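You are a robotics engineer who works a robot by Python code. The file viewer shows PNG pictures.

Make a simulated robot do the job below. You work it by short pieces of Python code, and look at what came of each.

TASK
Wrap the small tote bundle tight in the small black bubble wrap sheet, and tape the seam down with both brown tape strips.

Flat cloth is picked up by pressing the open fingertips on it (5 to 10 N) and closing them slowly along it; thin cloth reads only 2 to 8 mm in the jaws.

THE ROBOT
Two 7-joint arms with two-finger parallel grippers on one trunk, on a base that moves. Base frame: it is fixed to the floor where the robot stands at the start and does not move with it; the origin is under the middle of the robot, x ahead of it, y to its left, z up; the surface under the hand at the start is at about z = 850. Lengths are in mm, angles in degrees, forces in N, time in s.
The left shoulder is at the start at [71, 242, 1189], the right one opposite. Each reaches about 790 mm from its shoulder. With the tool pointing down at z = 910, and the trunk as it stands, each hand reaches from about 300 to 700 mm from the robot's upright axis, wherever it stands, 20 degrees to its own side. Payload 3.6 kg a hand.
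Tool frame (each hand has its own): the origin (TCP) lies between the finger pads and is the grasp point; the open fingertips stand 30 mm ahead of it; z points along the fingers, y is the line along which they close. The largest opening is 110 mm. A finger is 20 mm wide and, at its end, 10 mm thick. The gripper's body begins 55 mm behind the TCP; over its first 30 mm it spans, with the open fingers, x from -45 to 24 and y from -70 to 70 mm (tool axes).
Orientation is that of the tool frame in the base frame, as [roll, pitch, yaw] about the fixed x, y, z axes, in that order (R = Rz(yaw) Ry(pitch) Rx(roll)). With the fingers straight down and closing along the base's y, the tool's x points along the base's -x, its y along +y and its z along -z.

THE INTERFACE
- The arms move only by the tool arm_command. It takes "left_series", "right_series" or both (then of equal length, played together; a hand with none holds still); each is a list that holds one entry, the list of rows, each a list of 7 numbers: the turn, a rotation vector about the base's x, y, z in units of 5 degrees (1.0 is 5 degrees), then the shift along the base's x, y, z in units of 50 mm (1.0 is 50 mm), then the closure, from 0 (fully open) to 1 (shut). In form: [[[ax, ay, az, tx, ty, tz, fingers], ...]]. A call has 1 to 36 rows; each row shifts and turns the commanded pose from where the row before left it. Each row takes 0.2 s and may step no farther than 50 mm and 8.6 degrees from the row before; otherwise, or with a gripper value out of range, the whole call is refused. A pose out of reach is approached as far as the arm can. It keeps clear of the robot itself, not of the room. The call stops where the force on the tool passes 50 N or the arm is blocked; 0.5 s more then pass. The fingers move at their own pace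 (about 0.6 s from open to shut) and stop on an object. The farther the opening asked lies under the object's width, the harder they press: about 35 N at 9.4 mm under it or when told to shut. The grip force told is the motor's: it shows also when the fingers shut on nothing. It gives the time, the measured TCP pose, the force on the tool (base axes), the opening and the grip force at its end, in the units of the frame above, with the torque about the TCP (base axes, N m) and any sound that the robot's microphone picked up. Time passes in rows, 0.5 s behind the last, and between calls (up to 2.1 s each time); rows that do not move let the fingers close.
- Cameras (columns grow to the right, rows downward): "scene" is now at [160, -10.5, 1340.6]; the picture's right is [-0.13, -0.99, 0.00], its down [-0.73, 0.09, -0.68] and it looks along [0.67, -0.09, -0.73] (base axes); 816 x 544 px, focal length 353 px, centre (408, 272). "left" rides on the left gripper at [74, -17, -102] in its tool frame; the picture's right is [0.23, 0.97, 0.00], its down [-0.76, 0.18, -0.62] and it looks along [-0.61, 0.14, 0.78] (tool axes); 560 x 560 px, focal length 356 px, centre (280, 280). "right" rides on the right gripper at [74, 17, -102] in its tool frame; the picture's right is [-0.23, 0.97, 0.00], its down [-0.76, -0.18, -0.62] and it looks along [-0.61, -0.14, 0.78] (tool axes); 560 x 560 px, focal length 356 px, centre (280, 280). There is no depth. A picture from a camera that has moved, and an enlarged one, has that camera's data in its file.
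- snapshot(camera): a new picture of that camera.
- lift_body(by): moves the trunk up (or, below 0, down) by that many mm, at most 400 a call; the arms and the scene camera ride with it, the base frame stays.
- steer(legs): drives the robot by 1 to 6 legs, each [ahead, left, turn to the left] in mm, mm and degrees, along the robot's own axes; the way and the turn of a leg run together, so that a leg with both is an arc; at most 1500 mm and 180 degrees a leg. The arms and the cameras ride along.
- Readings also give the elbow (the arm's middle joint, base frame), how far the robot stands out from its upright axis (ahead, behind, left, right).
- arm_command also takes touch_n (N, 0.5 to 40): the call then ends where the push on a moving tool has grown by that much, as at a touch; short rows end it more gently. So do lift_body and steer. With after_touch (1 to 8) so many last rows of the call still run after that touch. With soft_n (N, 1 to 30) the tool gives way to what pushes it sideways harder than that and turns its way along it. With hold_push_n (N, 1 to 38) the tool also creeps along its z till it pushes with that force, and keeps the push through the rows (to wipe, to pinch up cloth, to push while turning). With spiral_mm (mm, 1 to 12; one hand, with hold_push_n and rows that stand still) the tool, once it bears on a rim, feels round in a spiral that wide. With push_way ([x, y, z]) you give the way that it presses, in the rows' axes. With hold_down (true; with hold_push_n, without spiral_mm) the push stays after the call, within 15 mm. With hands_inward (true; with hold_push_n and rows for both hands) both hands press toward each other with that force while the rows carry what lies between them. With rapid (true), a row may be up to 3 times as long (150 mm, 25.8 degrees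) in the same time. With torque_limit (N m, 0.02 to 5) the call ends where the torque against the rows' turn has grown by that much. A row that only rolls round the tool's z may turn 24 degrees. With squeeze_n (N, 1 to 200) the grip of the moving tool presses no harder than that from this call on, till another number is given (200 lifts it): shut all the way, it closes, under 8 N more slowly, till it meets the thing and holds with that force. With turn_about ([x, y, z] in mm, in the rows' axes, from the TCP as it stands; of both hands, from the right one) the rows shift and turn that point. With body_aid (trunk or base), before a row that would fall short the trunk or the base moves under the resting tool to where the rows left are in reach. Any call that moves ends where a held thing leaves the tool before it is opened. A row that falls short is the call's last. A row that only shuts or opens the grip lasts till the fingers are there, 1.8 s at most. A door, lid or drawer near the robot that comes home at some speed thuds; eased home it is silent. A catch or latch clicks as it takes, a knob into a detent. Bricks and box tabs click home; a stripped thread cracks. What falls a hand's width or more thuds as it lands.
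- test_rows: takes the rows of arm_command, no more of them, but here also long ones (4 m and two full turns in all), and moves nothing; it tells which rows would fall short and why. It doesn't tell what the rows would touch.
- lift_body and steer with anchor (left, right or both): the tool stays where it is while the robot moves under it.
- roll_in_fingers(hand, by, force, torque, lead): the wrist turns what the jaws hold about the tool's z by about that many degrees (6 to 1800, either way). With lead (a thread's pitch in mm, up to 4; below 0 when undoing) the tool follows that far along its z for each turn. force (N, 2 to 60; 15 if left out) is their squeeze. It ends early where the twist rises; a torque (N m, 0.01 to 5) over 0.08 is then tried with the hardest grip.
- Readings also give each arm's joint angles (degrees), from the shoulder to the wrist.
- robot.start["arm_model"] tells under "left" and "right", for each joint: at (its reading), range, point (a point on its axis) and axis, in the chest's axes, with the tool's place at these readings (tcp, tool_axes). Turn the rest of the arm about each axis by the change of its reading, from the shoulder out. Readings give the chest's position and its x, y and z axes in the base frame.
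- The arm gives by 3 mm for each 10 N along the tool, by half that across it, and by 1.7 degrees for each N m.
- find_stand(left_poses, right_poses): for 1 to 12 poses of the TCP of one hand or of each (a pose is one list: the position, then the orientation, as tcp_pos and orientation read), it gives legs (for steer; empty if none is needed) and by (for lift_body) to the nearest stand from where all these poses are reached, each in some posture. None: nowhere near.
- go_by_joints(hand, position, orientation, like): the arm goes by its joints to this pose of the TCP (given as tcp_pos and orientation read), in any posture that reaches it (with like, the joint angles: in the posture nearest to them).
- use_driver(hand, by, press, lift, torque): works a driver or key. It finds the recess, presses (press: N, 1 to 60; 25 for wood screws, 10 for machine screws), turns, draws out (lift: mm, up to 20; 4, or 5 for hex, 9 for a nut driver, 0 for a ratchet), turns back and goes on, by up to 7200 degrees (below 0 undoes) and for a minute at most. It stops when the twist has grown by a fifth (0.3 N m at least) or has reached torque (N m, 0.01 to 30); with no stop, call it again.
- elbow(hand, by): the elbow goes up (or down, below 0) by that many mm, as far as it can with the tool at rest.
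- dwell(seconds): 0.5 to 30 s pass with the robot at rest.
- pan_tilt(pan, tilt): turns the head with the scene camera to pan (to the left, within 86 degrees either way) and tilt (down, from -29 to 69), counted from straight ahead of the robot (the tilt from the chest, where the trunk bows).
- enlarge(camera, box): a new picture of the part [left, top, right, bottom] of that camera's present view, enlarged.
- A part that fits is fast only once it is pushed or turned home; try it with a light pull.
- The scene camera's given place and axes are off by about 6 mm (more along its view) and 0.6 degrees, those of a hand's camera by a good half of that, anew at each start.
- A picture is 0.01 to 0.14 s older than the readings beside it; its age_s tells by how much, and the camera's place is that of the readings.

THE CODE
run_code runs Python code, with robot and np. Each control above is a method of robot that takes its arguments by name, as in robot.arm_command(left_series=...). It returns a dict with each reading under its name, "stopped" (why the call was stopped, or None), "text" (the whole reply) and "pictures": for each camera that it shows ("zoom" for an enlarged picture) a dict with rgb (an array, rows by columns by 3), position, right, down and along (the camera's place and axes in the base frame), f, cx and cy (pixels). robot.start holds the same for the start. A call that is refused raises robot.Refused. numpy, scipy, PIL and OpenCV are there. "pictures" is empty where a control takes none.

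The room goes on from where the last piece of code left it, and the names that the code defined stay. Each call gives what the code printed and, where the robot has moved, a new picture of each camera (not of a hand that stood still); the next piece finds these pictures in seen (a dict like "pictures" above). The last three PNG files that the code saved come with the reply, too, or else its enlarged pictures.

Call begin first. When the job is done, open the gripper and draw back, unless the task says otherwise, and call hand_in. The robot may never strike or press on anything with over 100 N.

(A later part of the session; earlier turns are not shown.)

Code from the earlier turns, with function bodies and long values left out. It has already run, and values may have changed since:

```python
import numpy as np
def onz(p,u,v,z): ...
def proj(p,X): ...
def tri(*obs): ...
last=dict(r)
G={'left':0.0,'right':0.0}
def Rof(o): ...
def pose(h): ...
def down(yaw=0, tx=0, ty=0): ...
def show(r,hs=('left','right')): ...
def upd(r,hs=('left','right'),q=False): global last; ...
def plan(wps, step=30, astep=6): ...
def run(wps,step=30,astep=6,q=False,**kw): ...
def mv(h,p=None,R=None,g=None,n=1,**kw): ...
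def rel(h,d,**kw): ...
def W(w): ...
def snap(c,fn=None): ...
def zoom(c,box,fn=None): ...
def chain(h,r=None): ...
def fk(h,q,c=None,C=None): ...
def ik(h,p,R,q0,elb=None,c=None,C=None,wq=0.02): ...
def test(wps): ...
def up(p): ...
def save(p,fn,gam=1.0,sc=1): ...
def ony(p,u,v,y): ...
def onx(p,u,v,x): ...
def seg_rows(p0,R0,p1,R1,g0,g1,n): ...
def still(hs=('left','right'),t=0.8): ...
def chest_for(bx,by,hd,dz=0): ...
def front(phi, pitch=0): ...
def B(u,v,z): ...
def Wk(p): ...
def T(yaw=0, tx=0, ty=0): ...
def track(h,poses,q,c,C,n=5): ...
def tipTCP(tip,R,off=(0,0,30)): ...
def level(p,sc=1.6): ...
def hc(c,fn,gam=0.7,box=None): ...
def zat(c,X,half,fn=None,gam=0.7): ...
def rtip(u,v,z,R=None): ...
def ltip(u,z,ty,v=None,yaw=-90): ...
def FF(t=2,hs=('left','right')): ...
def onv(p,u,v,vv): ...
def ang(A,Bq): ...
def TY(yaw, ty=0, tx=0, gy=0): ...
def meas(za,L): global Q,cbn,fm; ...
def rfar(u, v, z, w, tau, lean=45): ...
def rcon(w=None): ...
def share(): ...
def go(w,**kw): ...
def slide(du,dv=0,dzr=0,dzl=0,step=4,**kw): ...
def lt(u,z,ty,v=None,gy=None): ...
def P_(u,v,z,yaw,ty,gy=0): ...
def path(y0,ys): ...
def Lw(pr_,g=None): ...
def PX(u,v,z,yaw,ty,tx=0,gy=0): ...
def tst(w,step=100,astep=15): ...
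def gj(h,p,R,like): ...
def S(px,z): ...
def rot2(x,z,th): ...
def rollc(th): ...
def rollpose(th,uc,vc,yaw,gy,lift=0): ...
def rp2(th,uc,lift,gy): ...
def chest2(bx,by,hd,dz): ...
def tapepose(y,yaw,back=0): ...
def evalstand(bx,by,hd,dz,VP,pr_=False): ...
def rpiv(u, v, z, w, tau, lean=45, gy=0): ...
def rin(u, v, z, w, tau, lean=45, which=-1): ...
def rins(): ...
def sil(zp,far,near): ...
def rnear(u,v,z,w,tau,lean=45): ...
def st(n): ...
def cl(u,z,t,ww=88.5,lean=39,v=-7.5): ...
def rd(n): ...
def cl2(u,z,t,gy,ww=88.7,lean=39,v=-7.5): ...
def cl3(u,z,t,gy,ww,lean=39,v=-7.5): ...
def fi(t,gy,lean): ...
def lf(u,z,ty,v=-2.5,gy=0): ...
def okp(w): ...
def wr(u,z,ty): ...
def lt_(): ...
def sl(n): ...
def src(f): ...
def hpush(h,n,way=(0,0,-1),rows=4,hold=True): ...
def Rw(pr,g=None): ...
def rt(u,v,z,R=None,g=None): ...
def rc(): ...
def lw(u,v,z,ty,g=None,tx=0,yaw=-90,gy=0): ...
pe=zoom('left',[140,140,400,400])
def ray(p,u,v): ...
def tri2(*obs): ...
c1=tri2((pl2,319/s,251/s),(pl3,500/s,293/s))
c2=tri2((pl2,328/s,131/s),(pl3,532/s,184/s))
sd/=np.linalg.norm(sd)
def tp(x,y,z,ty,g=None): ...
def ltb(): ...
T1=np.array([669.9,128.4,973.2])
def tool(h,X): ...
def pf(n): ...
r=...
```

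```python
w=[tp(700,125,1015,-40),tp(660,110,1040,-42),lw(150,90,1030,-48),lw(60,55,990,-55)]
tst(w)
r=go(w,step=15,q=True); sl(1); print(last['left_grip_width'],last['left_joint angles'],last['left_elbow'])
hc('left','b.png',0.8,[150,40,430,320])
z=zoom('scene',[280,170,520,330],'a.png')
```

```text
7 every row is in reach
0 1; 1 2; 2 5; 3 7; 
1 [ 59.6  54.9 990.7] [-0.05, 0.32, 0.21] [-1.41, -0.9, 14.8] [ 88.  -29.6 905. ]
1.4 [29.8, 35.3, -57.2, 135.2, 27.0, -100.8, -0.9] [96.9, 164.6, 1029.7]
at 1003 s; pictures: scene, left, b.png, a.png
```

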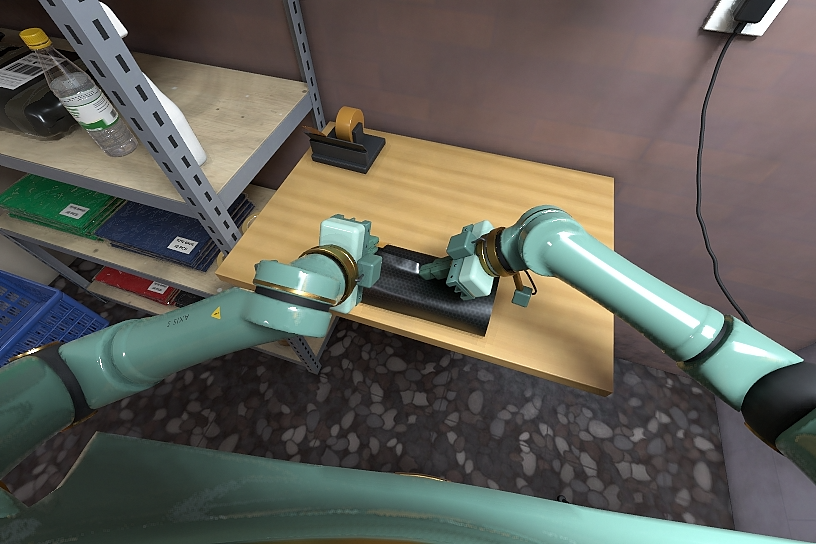

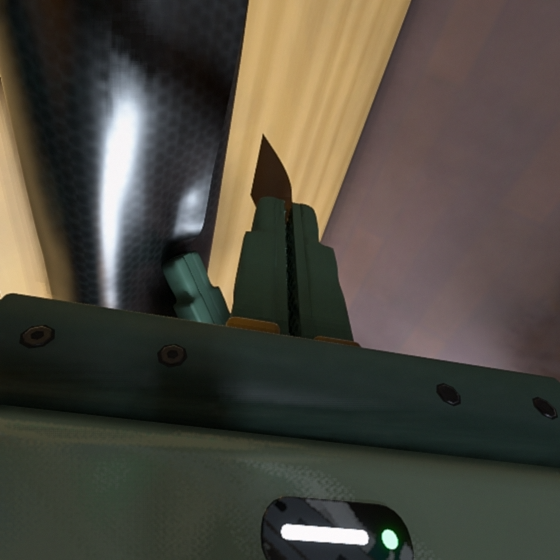

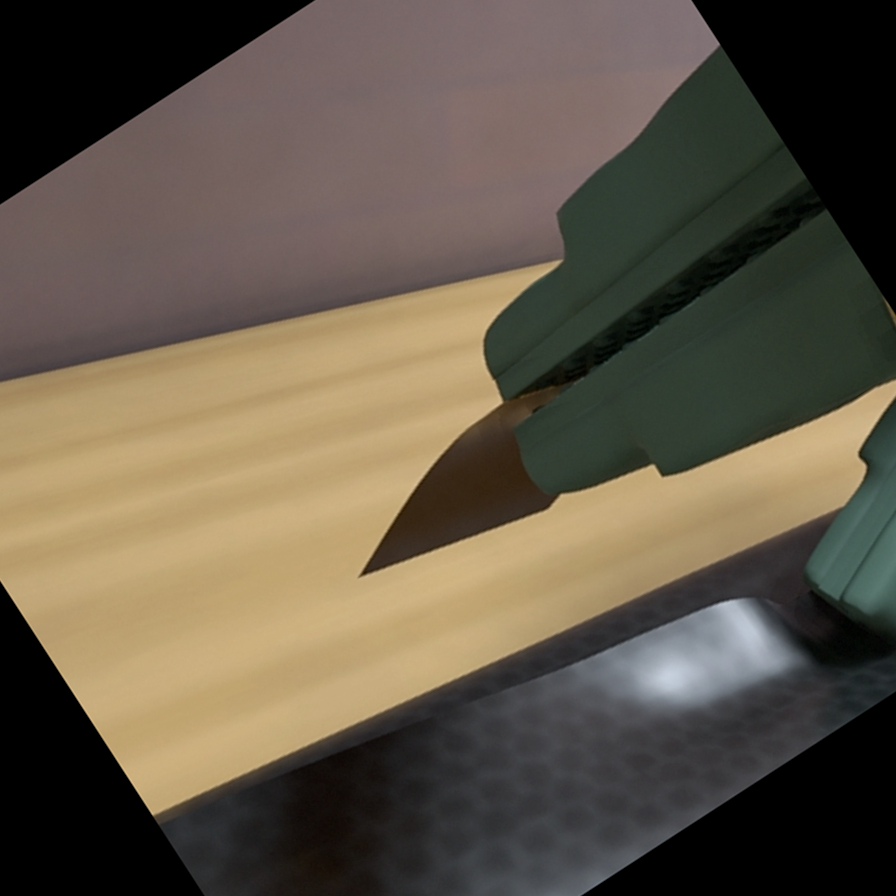

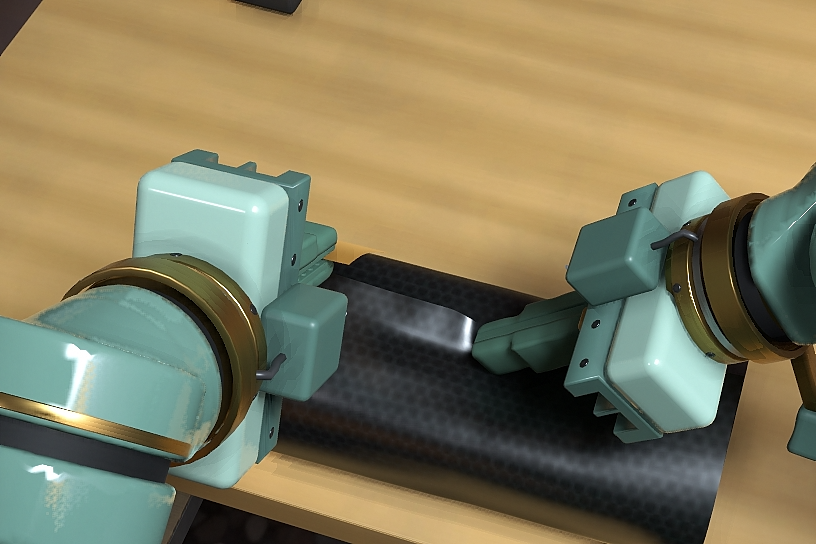

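```python
def ontool(pic,h,u,v,x):
    p,R=pose(h); o,d=ray(pic,u,v); o=R.inv().apply(o-p); d=R.inv().apply(d)
    X=o+d*(x-o[0])/d[0]; return X.round(1), Wk(p+R.apply(X)).round(1)
pl=snap('left')
print(ontool(pl,'left',263,134,18.8), ontool(pl,'left',251,194,-17.2))
for (u,v) in [(274,152),(283,168),(289,185),(291,200)]: print(ontool(pl,'left',u,v,18.8))
pz=zoom('left',[130,0,330,300]); save(pz,'b.png',0.5)
print(pz['rgb'].shape)
sA=zoom('scene',[340,220,460,300]); save(sA,'a.png',0.6)
```

```text
(array([ 18.8, -14.2,  87.4]), array([ 98.1,  73.3, 945.6])) (array([-17.2, -14.3,  91.9]), array([101.9,  37.3, 943.4]))
(array([18.8, -8.1, 64.4]), array([ 82.9,  73.5, 963.9]))
(array([18.8, -4. , 47.1]), array([ 71.2,  73.6, 977.4]))
(array([18.8, -1.7, 30.7]), array([ 59.1,  73.7, 988.8]))
(array([18.8, -1.2, 17.7]), array([ 48.8,  73.7, 996.7]))
(560, 560, 3)
at 1003 s; pictures: b.png, a.png
```

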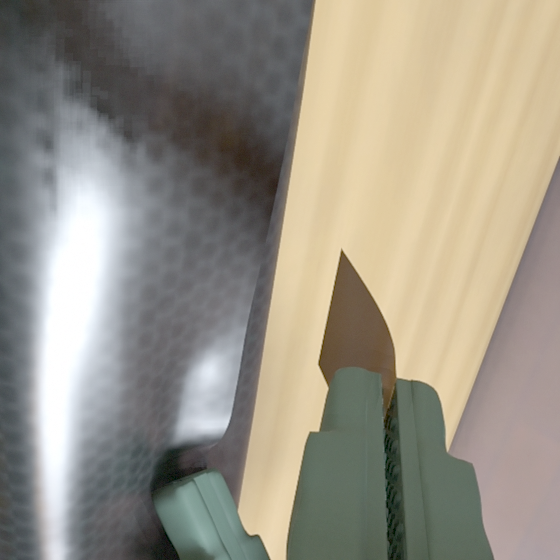

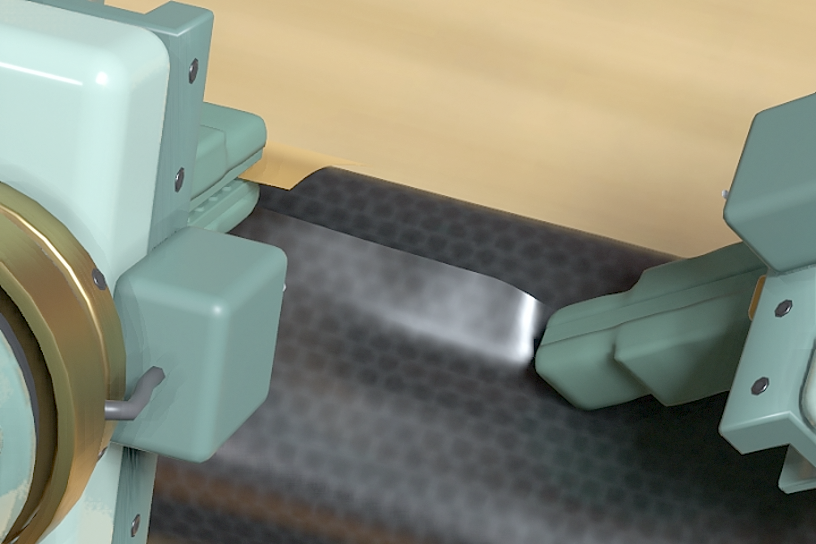

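```python
def lineplane(pa,a1,a2,pb,pts):
    o,d1=ray(pa,*a1); _,d2=ray(pa,*a2); n=np.cross(d1,d2)
    out=[]
    for q in pts:
        ob,db=ray(pb,*q); t=n@(o-ob)/(n@db); out.append(Wk(ob+db*t).round(1))
    return out
print(lineplane(pz,(251,290),(233,412),sA,[(262,208),(320,227),(380,246),(470,275)]))
for z_ in (907,915,920):
    print(z_,[ (lambda o,d:Wk(o+d*(z_-o[2])/d[2]).round(1))(*ray(sA,*q)) for q in [(262,208),(380,246),(470,275)]])
# left-end view taken earlier
lv=level(pe)
print(lv.keys(), lv['rgb'].shape)
def onvv(p,u,v,V):
    o,d=ray(p,u,v); o2=Wk(o); d2=Wk(o+d)-o2
    return (o2+d2*(V-o2[1])/d2[1]).round(1)
for n,q in [('corner',(360,281)),('inner top',(400,383)),('far',(127,530)),('near',(801,590)),('tuck',(603,698)),('farbot',(215,666)),('farcham',(215,405))]:
    print(n,onvv(lv,*q,130))
for n,q in [('b far',(212,450)),('b near',(720,485)),('b topfar',(237,410))]:
    print(n,onvv(lv,*q,100))
```

```text
[array([103. ,  66.9, 911.9]), array([100.8,  50. , 913.4]), array([ 99. ,  33. , 914.6]), array([ 96. ,   7.9, 916.6])]
907 [array([106.4,  68.6, 907. ]), array([104.3,  35.1, 907. ]), array([102.7,  10. , 907. ])]
915 [array([100.8,  65.9, 915. ]), array([ 98.7,  32.9, 915. ]), array([ 97.1,   8.2, 915. ])]
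920 [array([ 97.3,  64.2, 920. ]), array([ 95.3,  31.5, 920. ]), array([ 93.7,   7.1, 920. ])]
dict_keys(['position', 'right', 'down', 'along', 'f', 'cx', 'cy', 'age_s', 'rgb']) (896, 896, 3)
corner [ 93.5 130.  924. ]
inner top [ 86.7 130.  906.5]
far [137.7 130.  876.4]
near [ 17.4 130.  872.7]
tuck [ 49.8 130.  849.2]
farbot [122.2 130.  849.8]
farcham [119.7 130.  901.2]
b far [130.6 100.  882.5]
b near [ 28.8 100.  880.4]
b topfar [125.  100.  891.3]
at 1003 s; pictures: none, as the robot has not moved
```

```python
for q in [(475,250),(543,250),(510,262)]: print(onvv(lv,*q,-20))
w=[lw(70,51.5,975,-64),lw(74,51.5,958,-70)]
tst(w+[lw(74,51.5,930,-70),lw(68,51.5,914,-70),lw(40,51.5,925,-70)])
r=go(w,step=10,astep=4,q=True); sl(1); print(last['left_grip_width'],last['left_joint angles'],last['left_elbow'])
pz=zoom('left',[130,20,390,280]); save(level(pz),'b.png',0.5); save(pz,'c.png',0.5,1.6)
sA=zoom('scene',[320,210,470,310]); save(sA,'a.png',0.6)
```

```text
[ 88.9 -20.  905.8]
[ 69.5 -20.  906.2]
[ 78.8 -20.  902.6]
5 every row is in reach
0 1; 1 2; 2 3; 3 4; 4 5; 
1 [ 74.2  50.7 957.2] [0.02, -0.37, 0.04] [-1.38, -0.69, 14.74] [ 88.  -29.6 905. ]
1.4 [25.7, 37.5, -67.1, 125.2, -9.2, -79.3, 5.9] [72.1, 166.4, 1022.6]
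at 1007 s; pictures: scene, left, b.png, c.png, a.png
```

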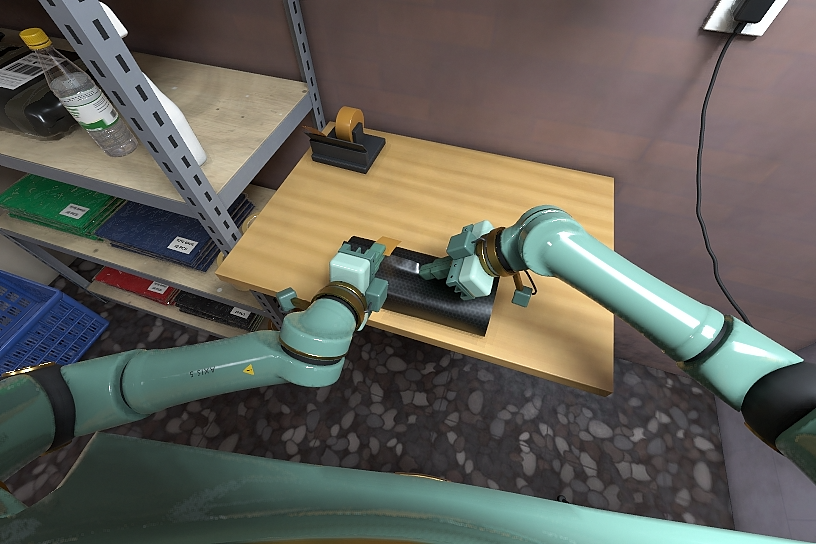

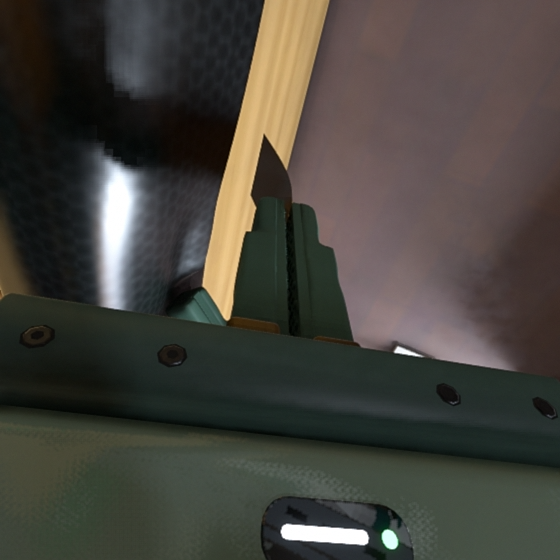

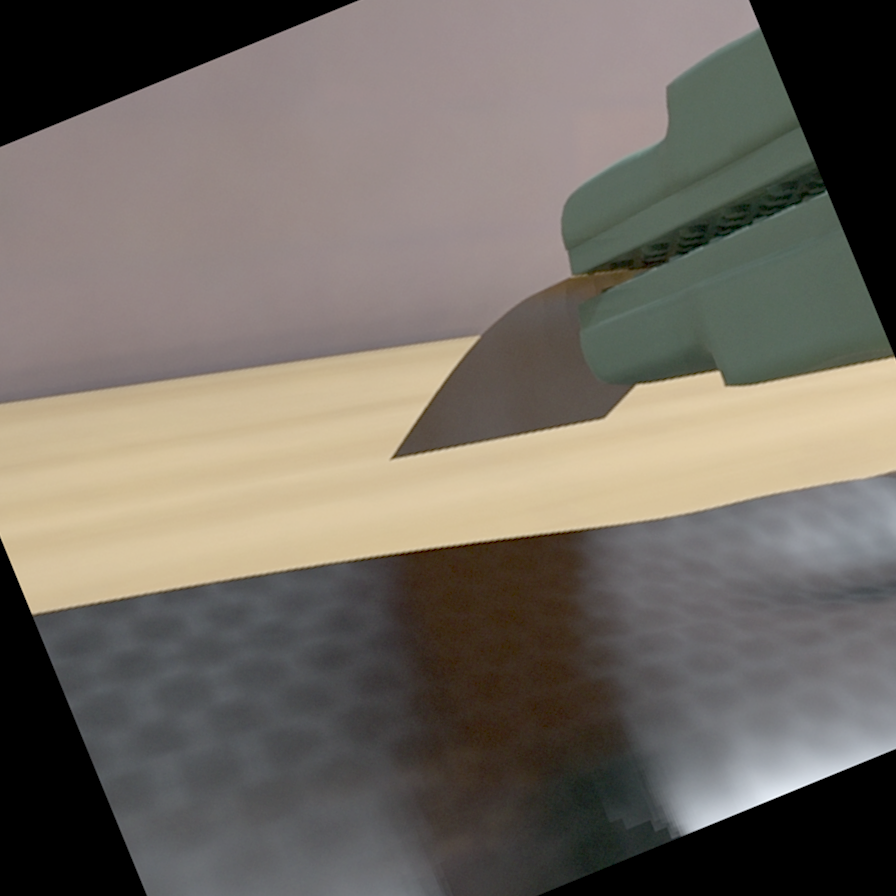

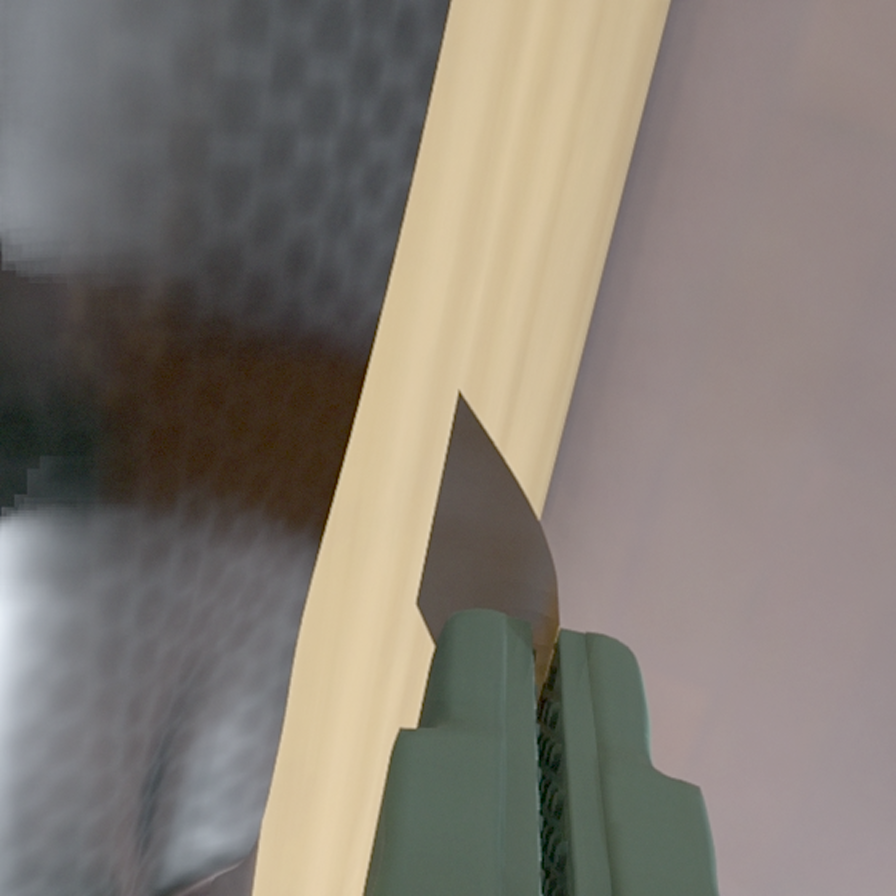

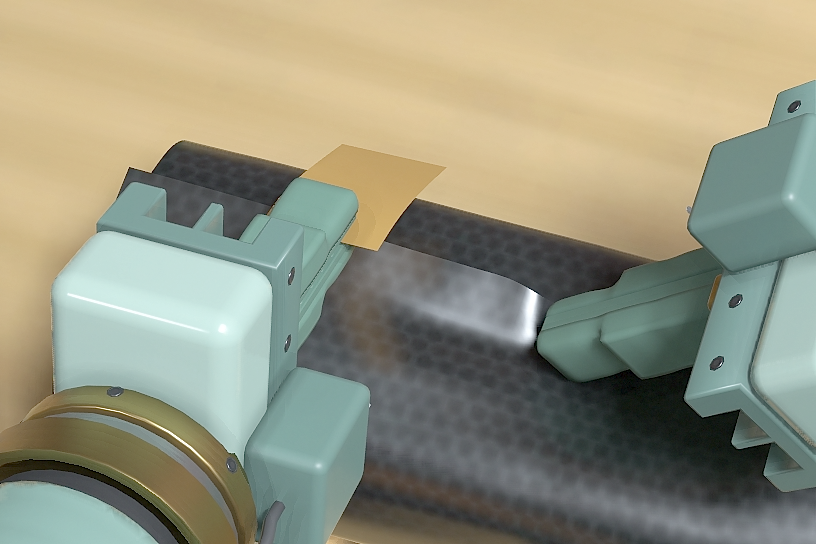

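```python
s=1.6
for a_,b_ in [((459,391),(343,145)),((417,602),(446,167))]:
    X,e=tri2((pz,a_[0]/s,a_[1]/s),(sA,*b_)); print(Wk(X).round(1),e,tool('left',X))
print(ontool(pz,'left',459/s,391/s,18.8), ontool(pz,'left',417/s,602/s,-17.2))
print(lineplane(pz,(451/s,0),(324/s,535/s),sA,[(130,168),(200,186),(270,205),(386,242)]))
print(lineplane(pz,(300/s,630/s),(273/s,790/s),sA,[(430,256),(480,272)]))
```

```text
[128.   67.7 922.7] [1.1, 1.1] [ 16.9 -14.3  92.3]
[129.3  32.1 922.6] [0.4, 0.4] [-18.7 -13.9  93.5]
(array([ 18.8, -13.6,  88.5]), array([124.7,  69.6, 924.6])) (array([-17.2, -13.7,  91. ]), array([127. ,  33.6, 923.7]))
[array([ 93.9, 127. , 926.7]), array([ 96.2, 104.1, 923.6]), array([ 98. ,  81. , 920.7]), array([ 98.3,  41.7, 916.8])]
[array([ 98. ,  26.8, 915.9]), array([ 97.1,   9.8, 915.7])]
at 1007 s; pictures: none, as the robot has not moved
```

```python
w=[lw(72,52,948,-78),lw(72,52,934,-78)]
tst(w+[lw(72,52,914,-78),lw(40,52,925,-78)])
r=go(w,step=6,astep=3,q=True); sl(1); print(last['left_grip_width'],last['left_joint angles'],last['left_elbow'])
def look(bl=[130,20,390,280],bs=[320,210,470,310]):
    global pz,sA
    pz=zoom('left',bl); save(level(pz),'b.png',0.5)
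    sA=zoom('scene',bs); save(sA,'a.png',0.6)
look()
```

```text
4 every row is in reach
0 1; 1 2; 2 3; 3 4; 
1 [ 71.8  51.3 933.2] [-0.33, -0.04, -0.1] [-0.89, -1.05, 14.69] [ 88.  -29.6 905. ]
1.6 [22.5, 37.6, -70.3, 117.5, -29.0, -71.3, 15.8] [60.1, 164.8, 1015.8]
at 1010 s; pictures: scene, left, b.png, a.png
```

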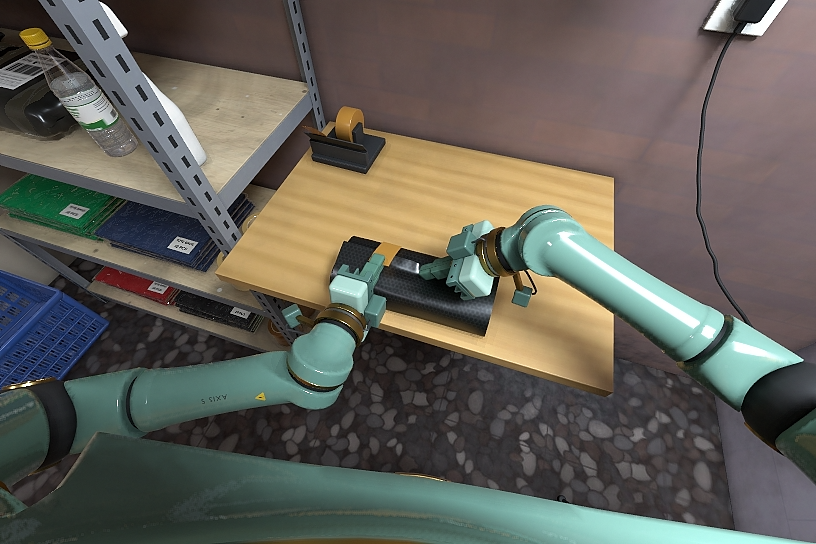

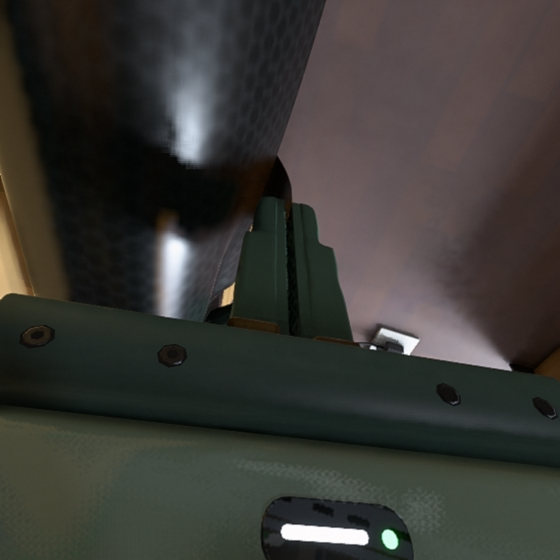

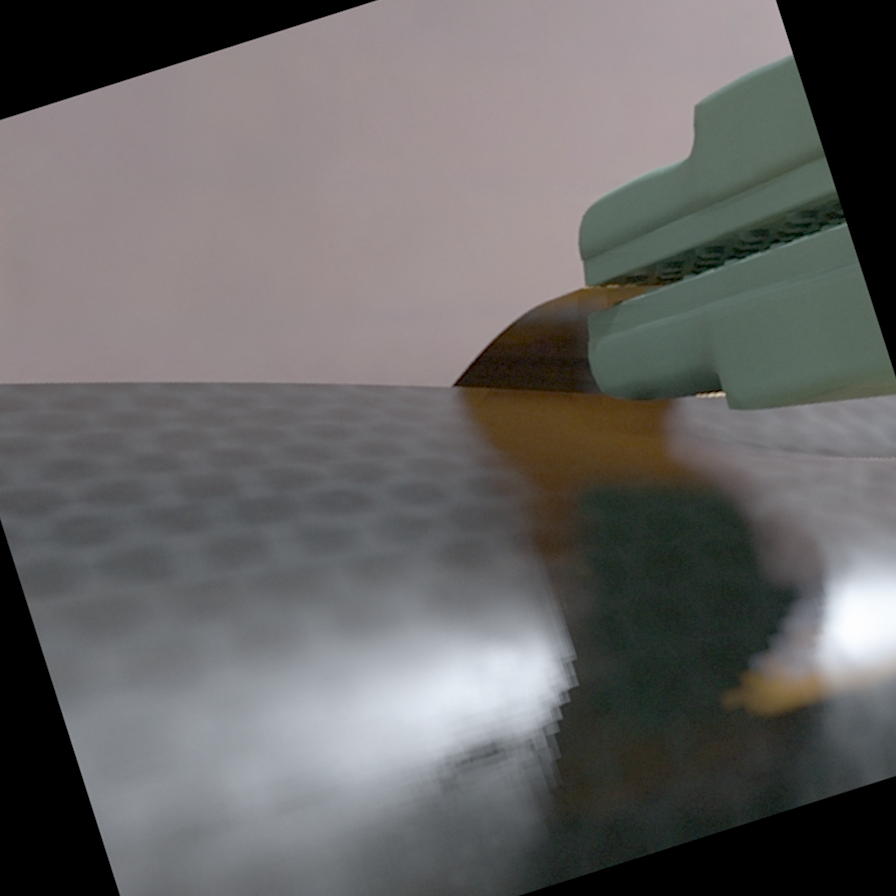

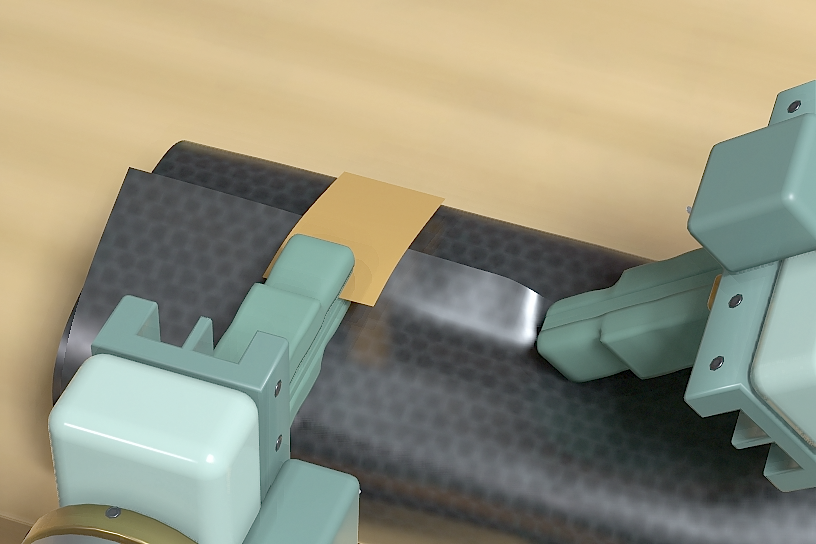

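```python
r=go([lw(70.5,52,927,-78),lw(71.5,52,922,-78)],step=2,touch_n=5,q=True); sl(1)
look(); save(sA,'c.png',0.6)
r=go([lw(73,52,913,-78)],step=2,touch_n=6,q=True); sl(2)
look()
```

```text
1 [ 72.1  55.  922.5] [-0.14, -0.08, -0.22] [-1.4, -0.76, 15.12] [ 88.  -29.6 905. ]
t 1014.8 stopped stopped in row 5 (left hand): the force on the tool changed by as much as was asked; the commanded pose now lies on the row's line, as far along as the tool got
  left pos [408.1, -67.7, 921.9] ori [101.6, -0.3, 92.5] F [0.8, 0.4, 2.0] w 1.6 gf 34.9 elb [60.6, 157.2, 1014.4]
2 [ 73.2  50.7 915.8] [0.24, 0.18, 2.6] [-1.54, -0.64, 14.82] [ 87.9 -29.6 905. ]
at 1016 s; pictures: scene, left, c.png, b.png, a.png
```

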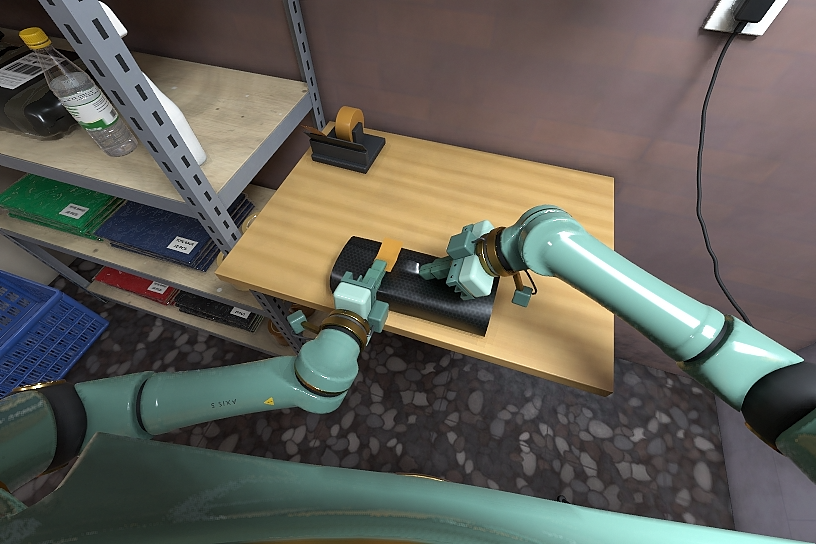

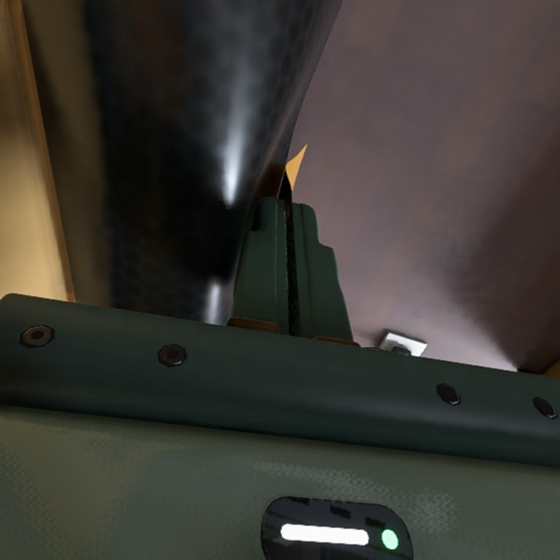

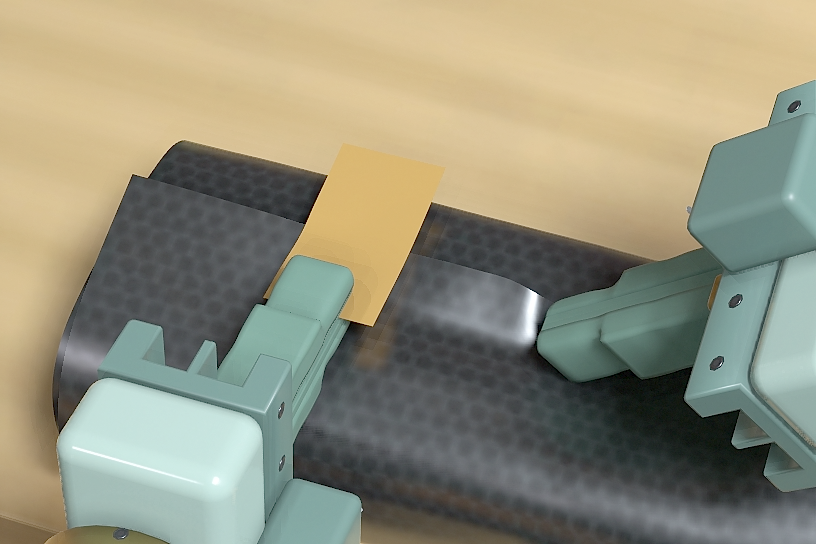

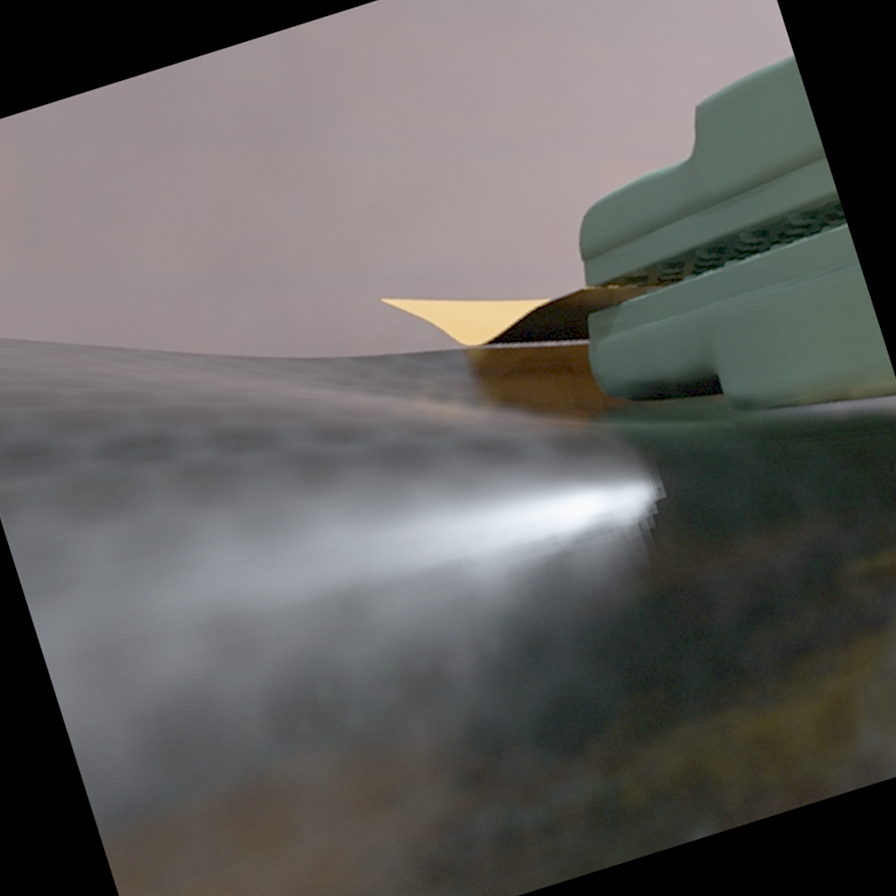

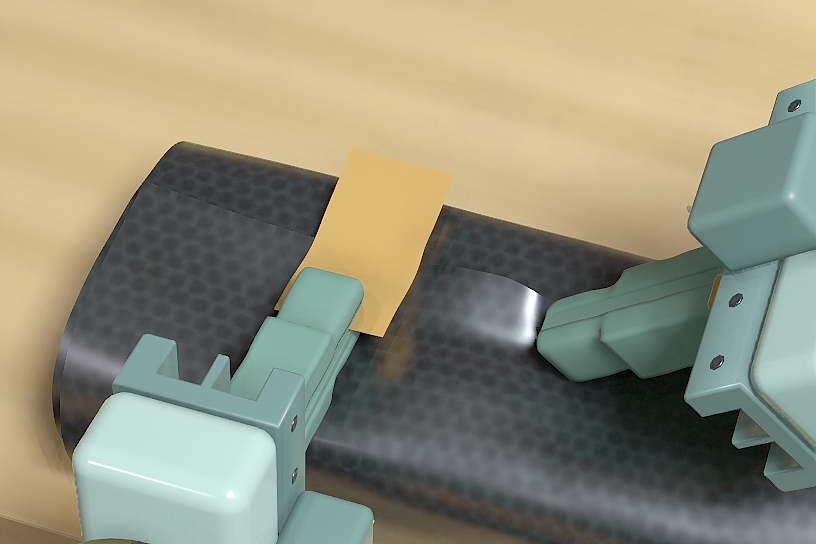

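```python
r=go([lw(73,51.5,919,-78)],step=2,q=True); sl(0)
r=go([lw(73,51.5,921,-78,W(9))],step=1,q=True); sl(1); print(last['left_grip_width'])
look(); save(level(pz),'c.png',0.5)
r=go([lw(66,51.5,924,-78,W(9))],step=2,q=True); sl(2)
look()
```

```text
0 [ 73.2  51.6 920.1] [0.11, 0.12, -0.02] [-1.15, -0.62, 14.93] [ 88.  -29.6 905. ]
1 [ 71.7  51.8 919.3] [0.5, 0.24, 2.1] [-1.19, -0.77, 15.02] [ 88.  -29.6 905. ]
8.5
2 [ 66.2  50.6 924.2] [0.13, 0.28, 0.15] [-1.0, -0.27, 14.66] [ 88.  -29.6 905. ]
at 1020 s; pictures: scene, left, c.png, b.png, a.png
```

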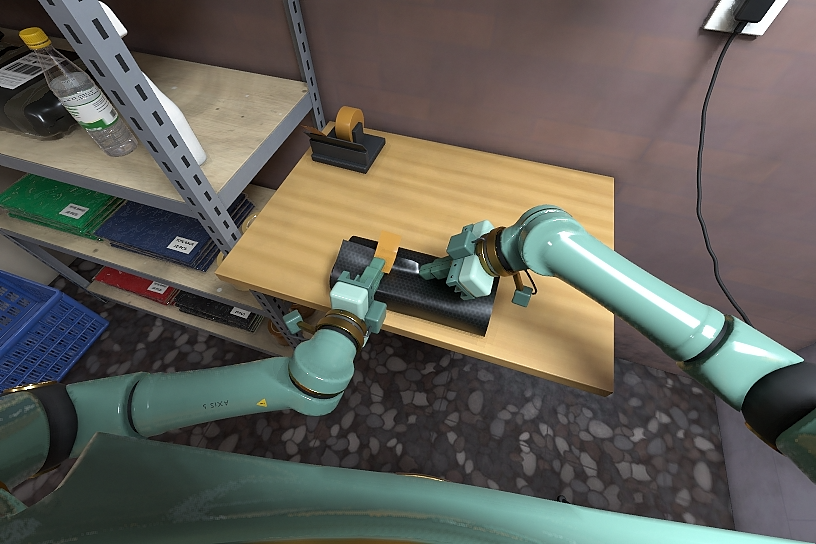

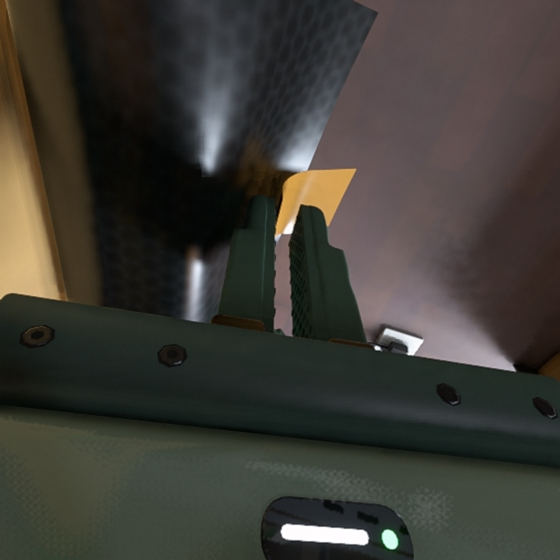

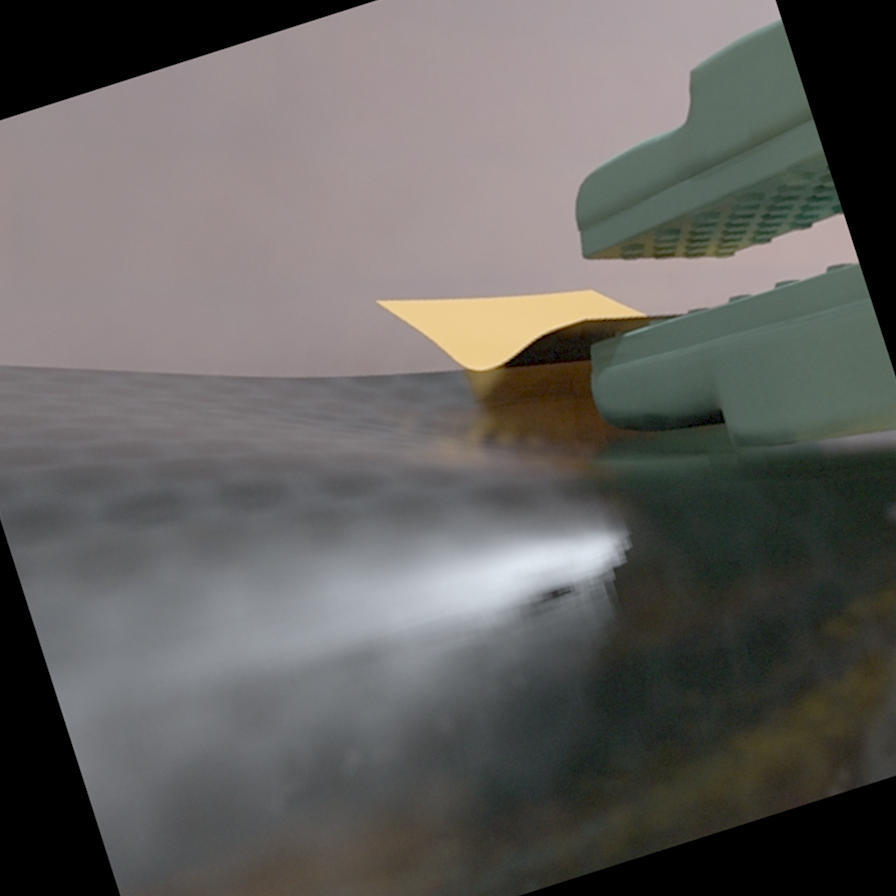

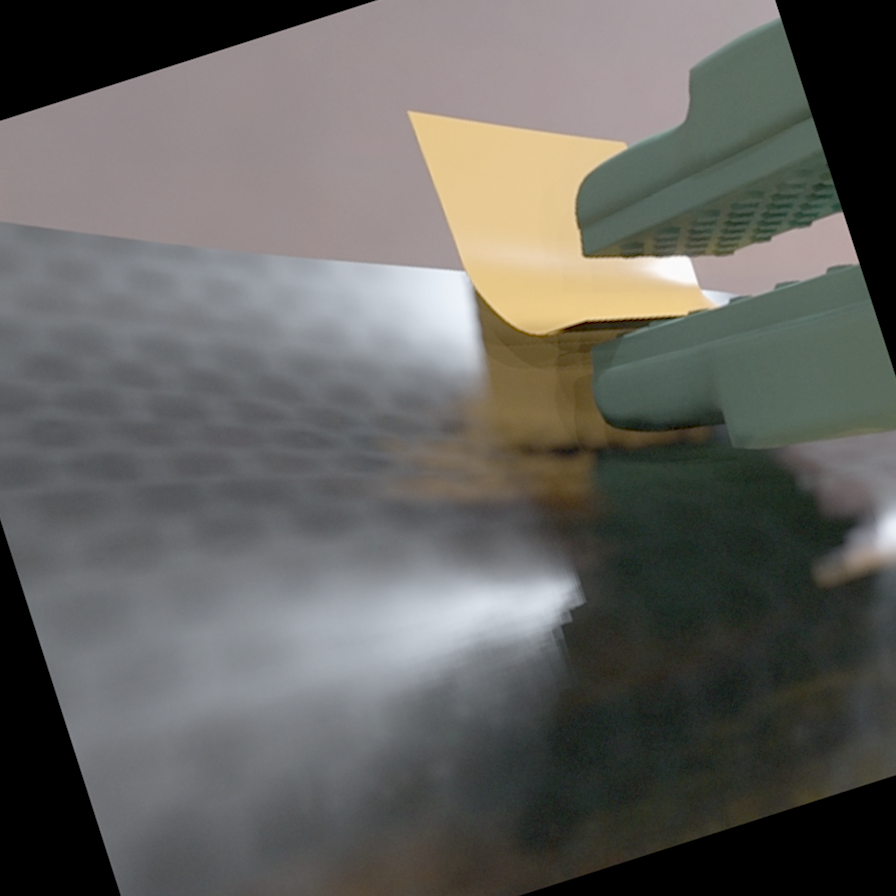

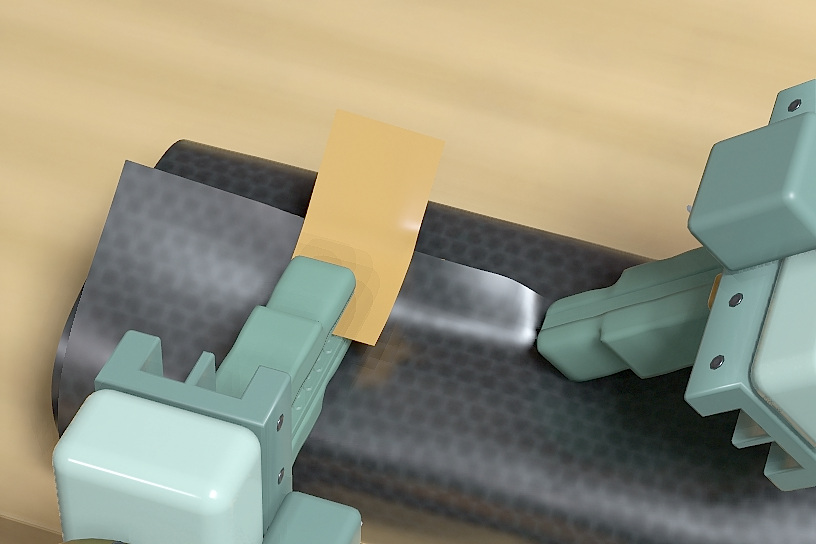

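```python
def lp(u,v,z,ty,off,g=None):
    # pose such that tool point (0,off,30) is at (u,v,z)
    R=TY(-90,ty); return {'left':(B(u,v,z)-R.apply([0,off,30]),R,g)}
def lpt(off):
    p,R=pose('left'); return Wk(p+R.apply([0,off,30])).round(1)
print(lpt(-4.25), TY(-90,-78).apply([0,1,0]))
w=[lp(70,51.5,919.5,-76,-4.25),lp(70.5,51.5,919,-60,-4.25),lp(70.5,51.5,918,-45,-4.25)]
tst(w+[lp(70.5,51.5,915,-20,-4.25),lp(70.5,51.5,912,10,-4.25)])
r=go(w,step=4,astep=3,q=True); sl(1); print(lpt(-4.25),last['left_joint angles'])
look()
```

```text
[ 65.3  50.6 920.1] [0.2 0.  1. ]
8 every row is in reach
0 1; 1 3; 2 4; 3 6; 4 8; 
1 [ 74.3  52.  921. ] [0.02, 0.16, 0.06] [-1.16, -0.55, 15.27] [ 88.1 -29.6 905. ]
[ 71.3  52.  917.9] [30.8, 32.7, -59.0, 123.2, 30.8, -95.2, -4.3]
at 1024 s; pictures: scene, left, b.png, a.png
```

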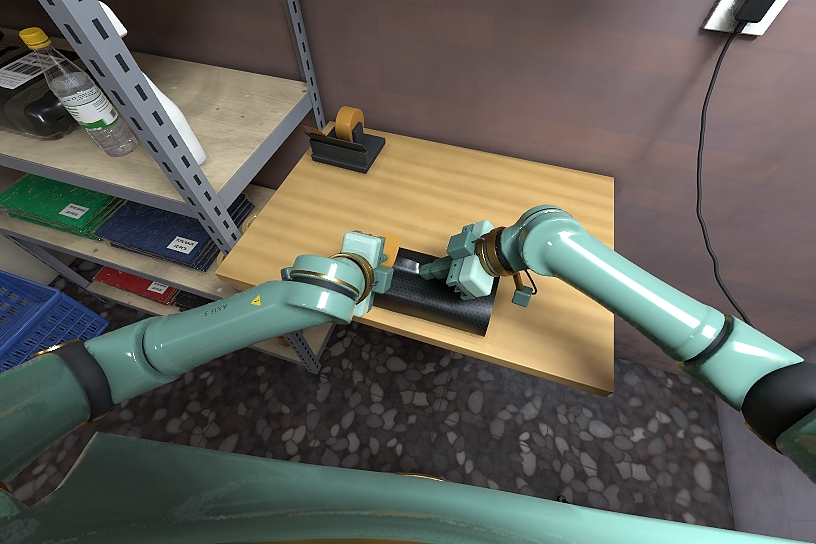

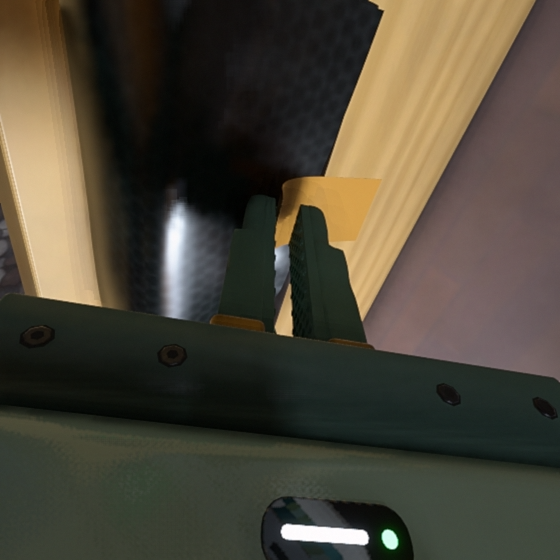

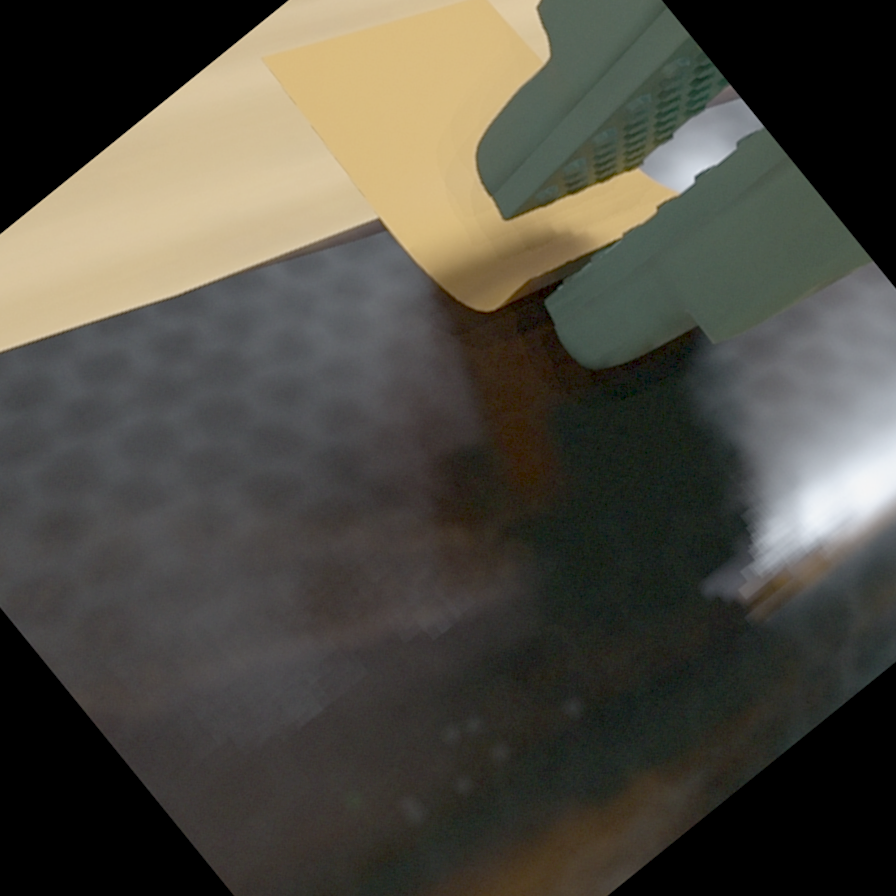

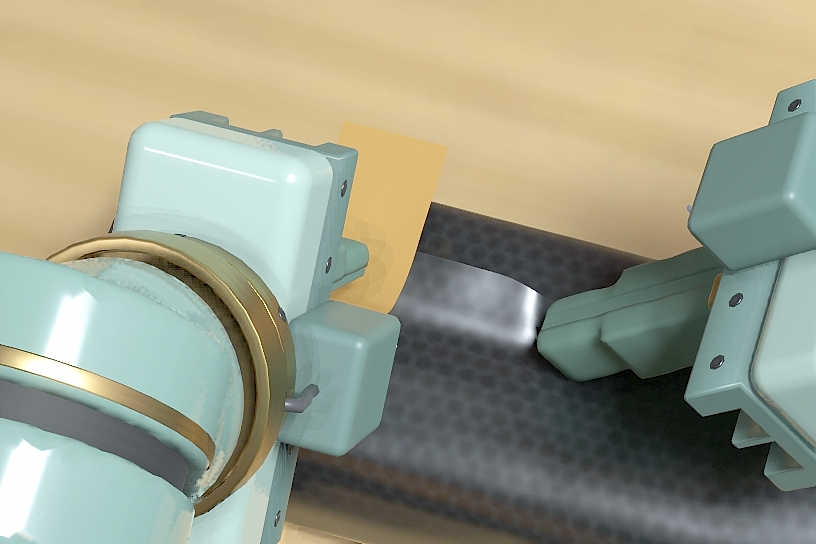

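```python
w=[lp(71,51.5,917,-25,-4.25),lp(71.5,51.5,915,-5,-4.25),lp(72,51.5,915,10,-4.25)]
r=go(w,step=4,astep=3,q=True); sl(1); print(lpt(-4.25),last['left_joint angles'])
look(); save(level(pz),'c.png',0.5)
r=go([lp(73,51.5,905,10,-4.25)],step=2,touch_n=6,q=True); sl(2); print(lpt(-4.25),lpt(13))
look([150,80,410,340])
```

```text
1 [ 75.6  51.3 913.9] [-0.15, 0.2, -0.01] [-1.41, -0.58, 15.23] [ 88.1 -29.6 905. ]
[ 71.5  51.2 914.6] [58.1, 16.3, -58.5, 81.4, 112.0, -139.4, 6.7]
2 [ 78.8  51.5 906.9] [-2.09, 1.02, 4.42] [-0.69, -0.43, 14.91] [ 88.1 -29.6 905. ]
[ 74.6  51.5 907.6] [ 91.6  51.5 904.6]
at 1031 s; pictures: scene, left, c.png, b.png, a.png
```

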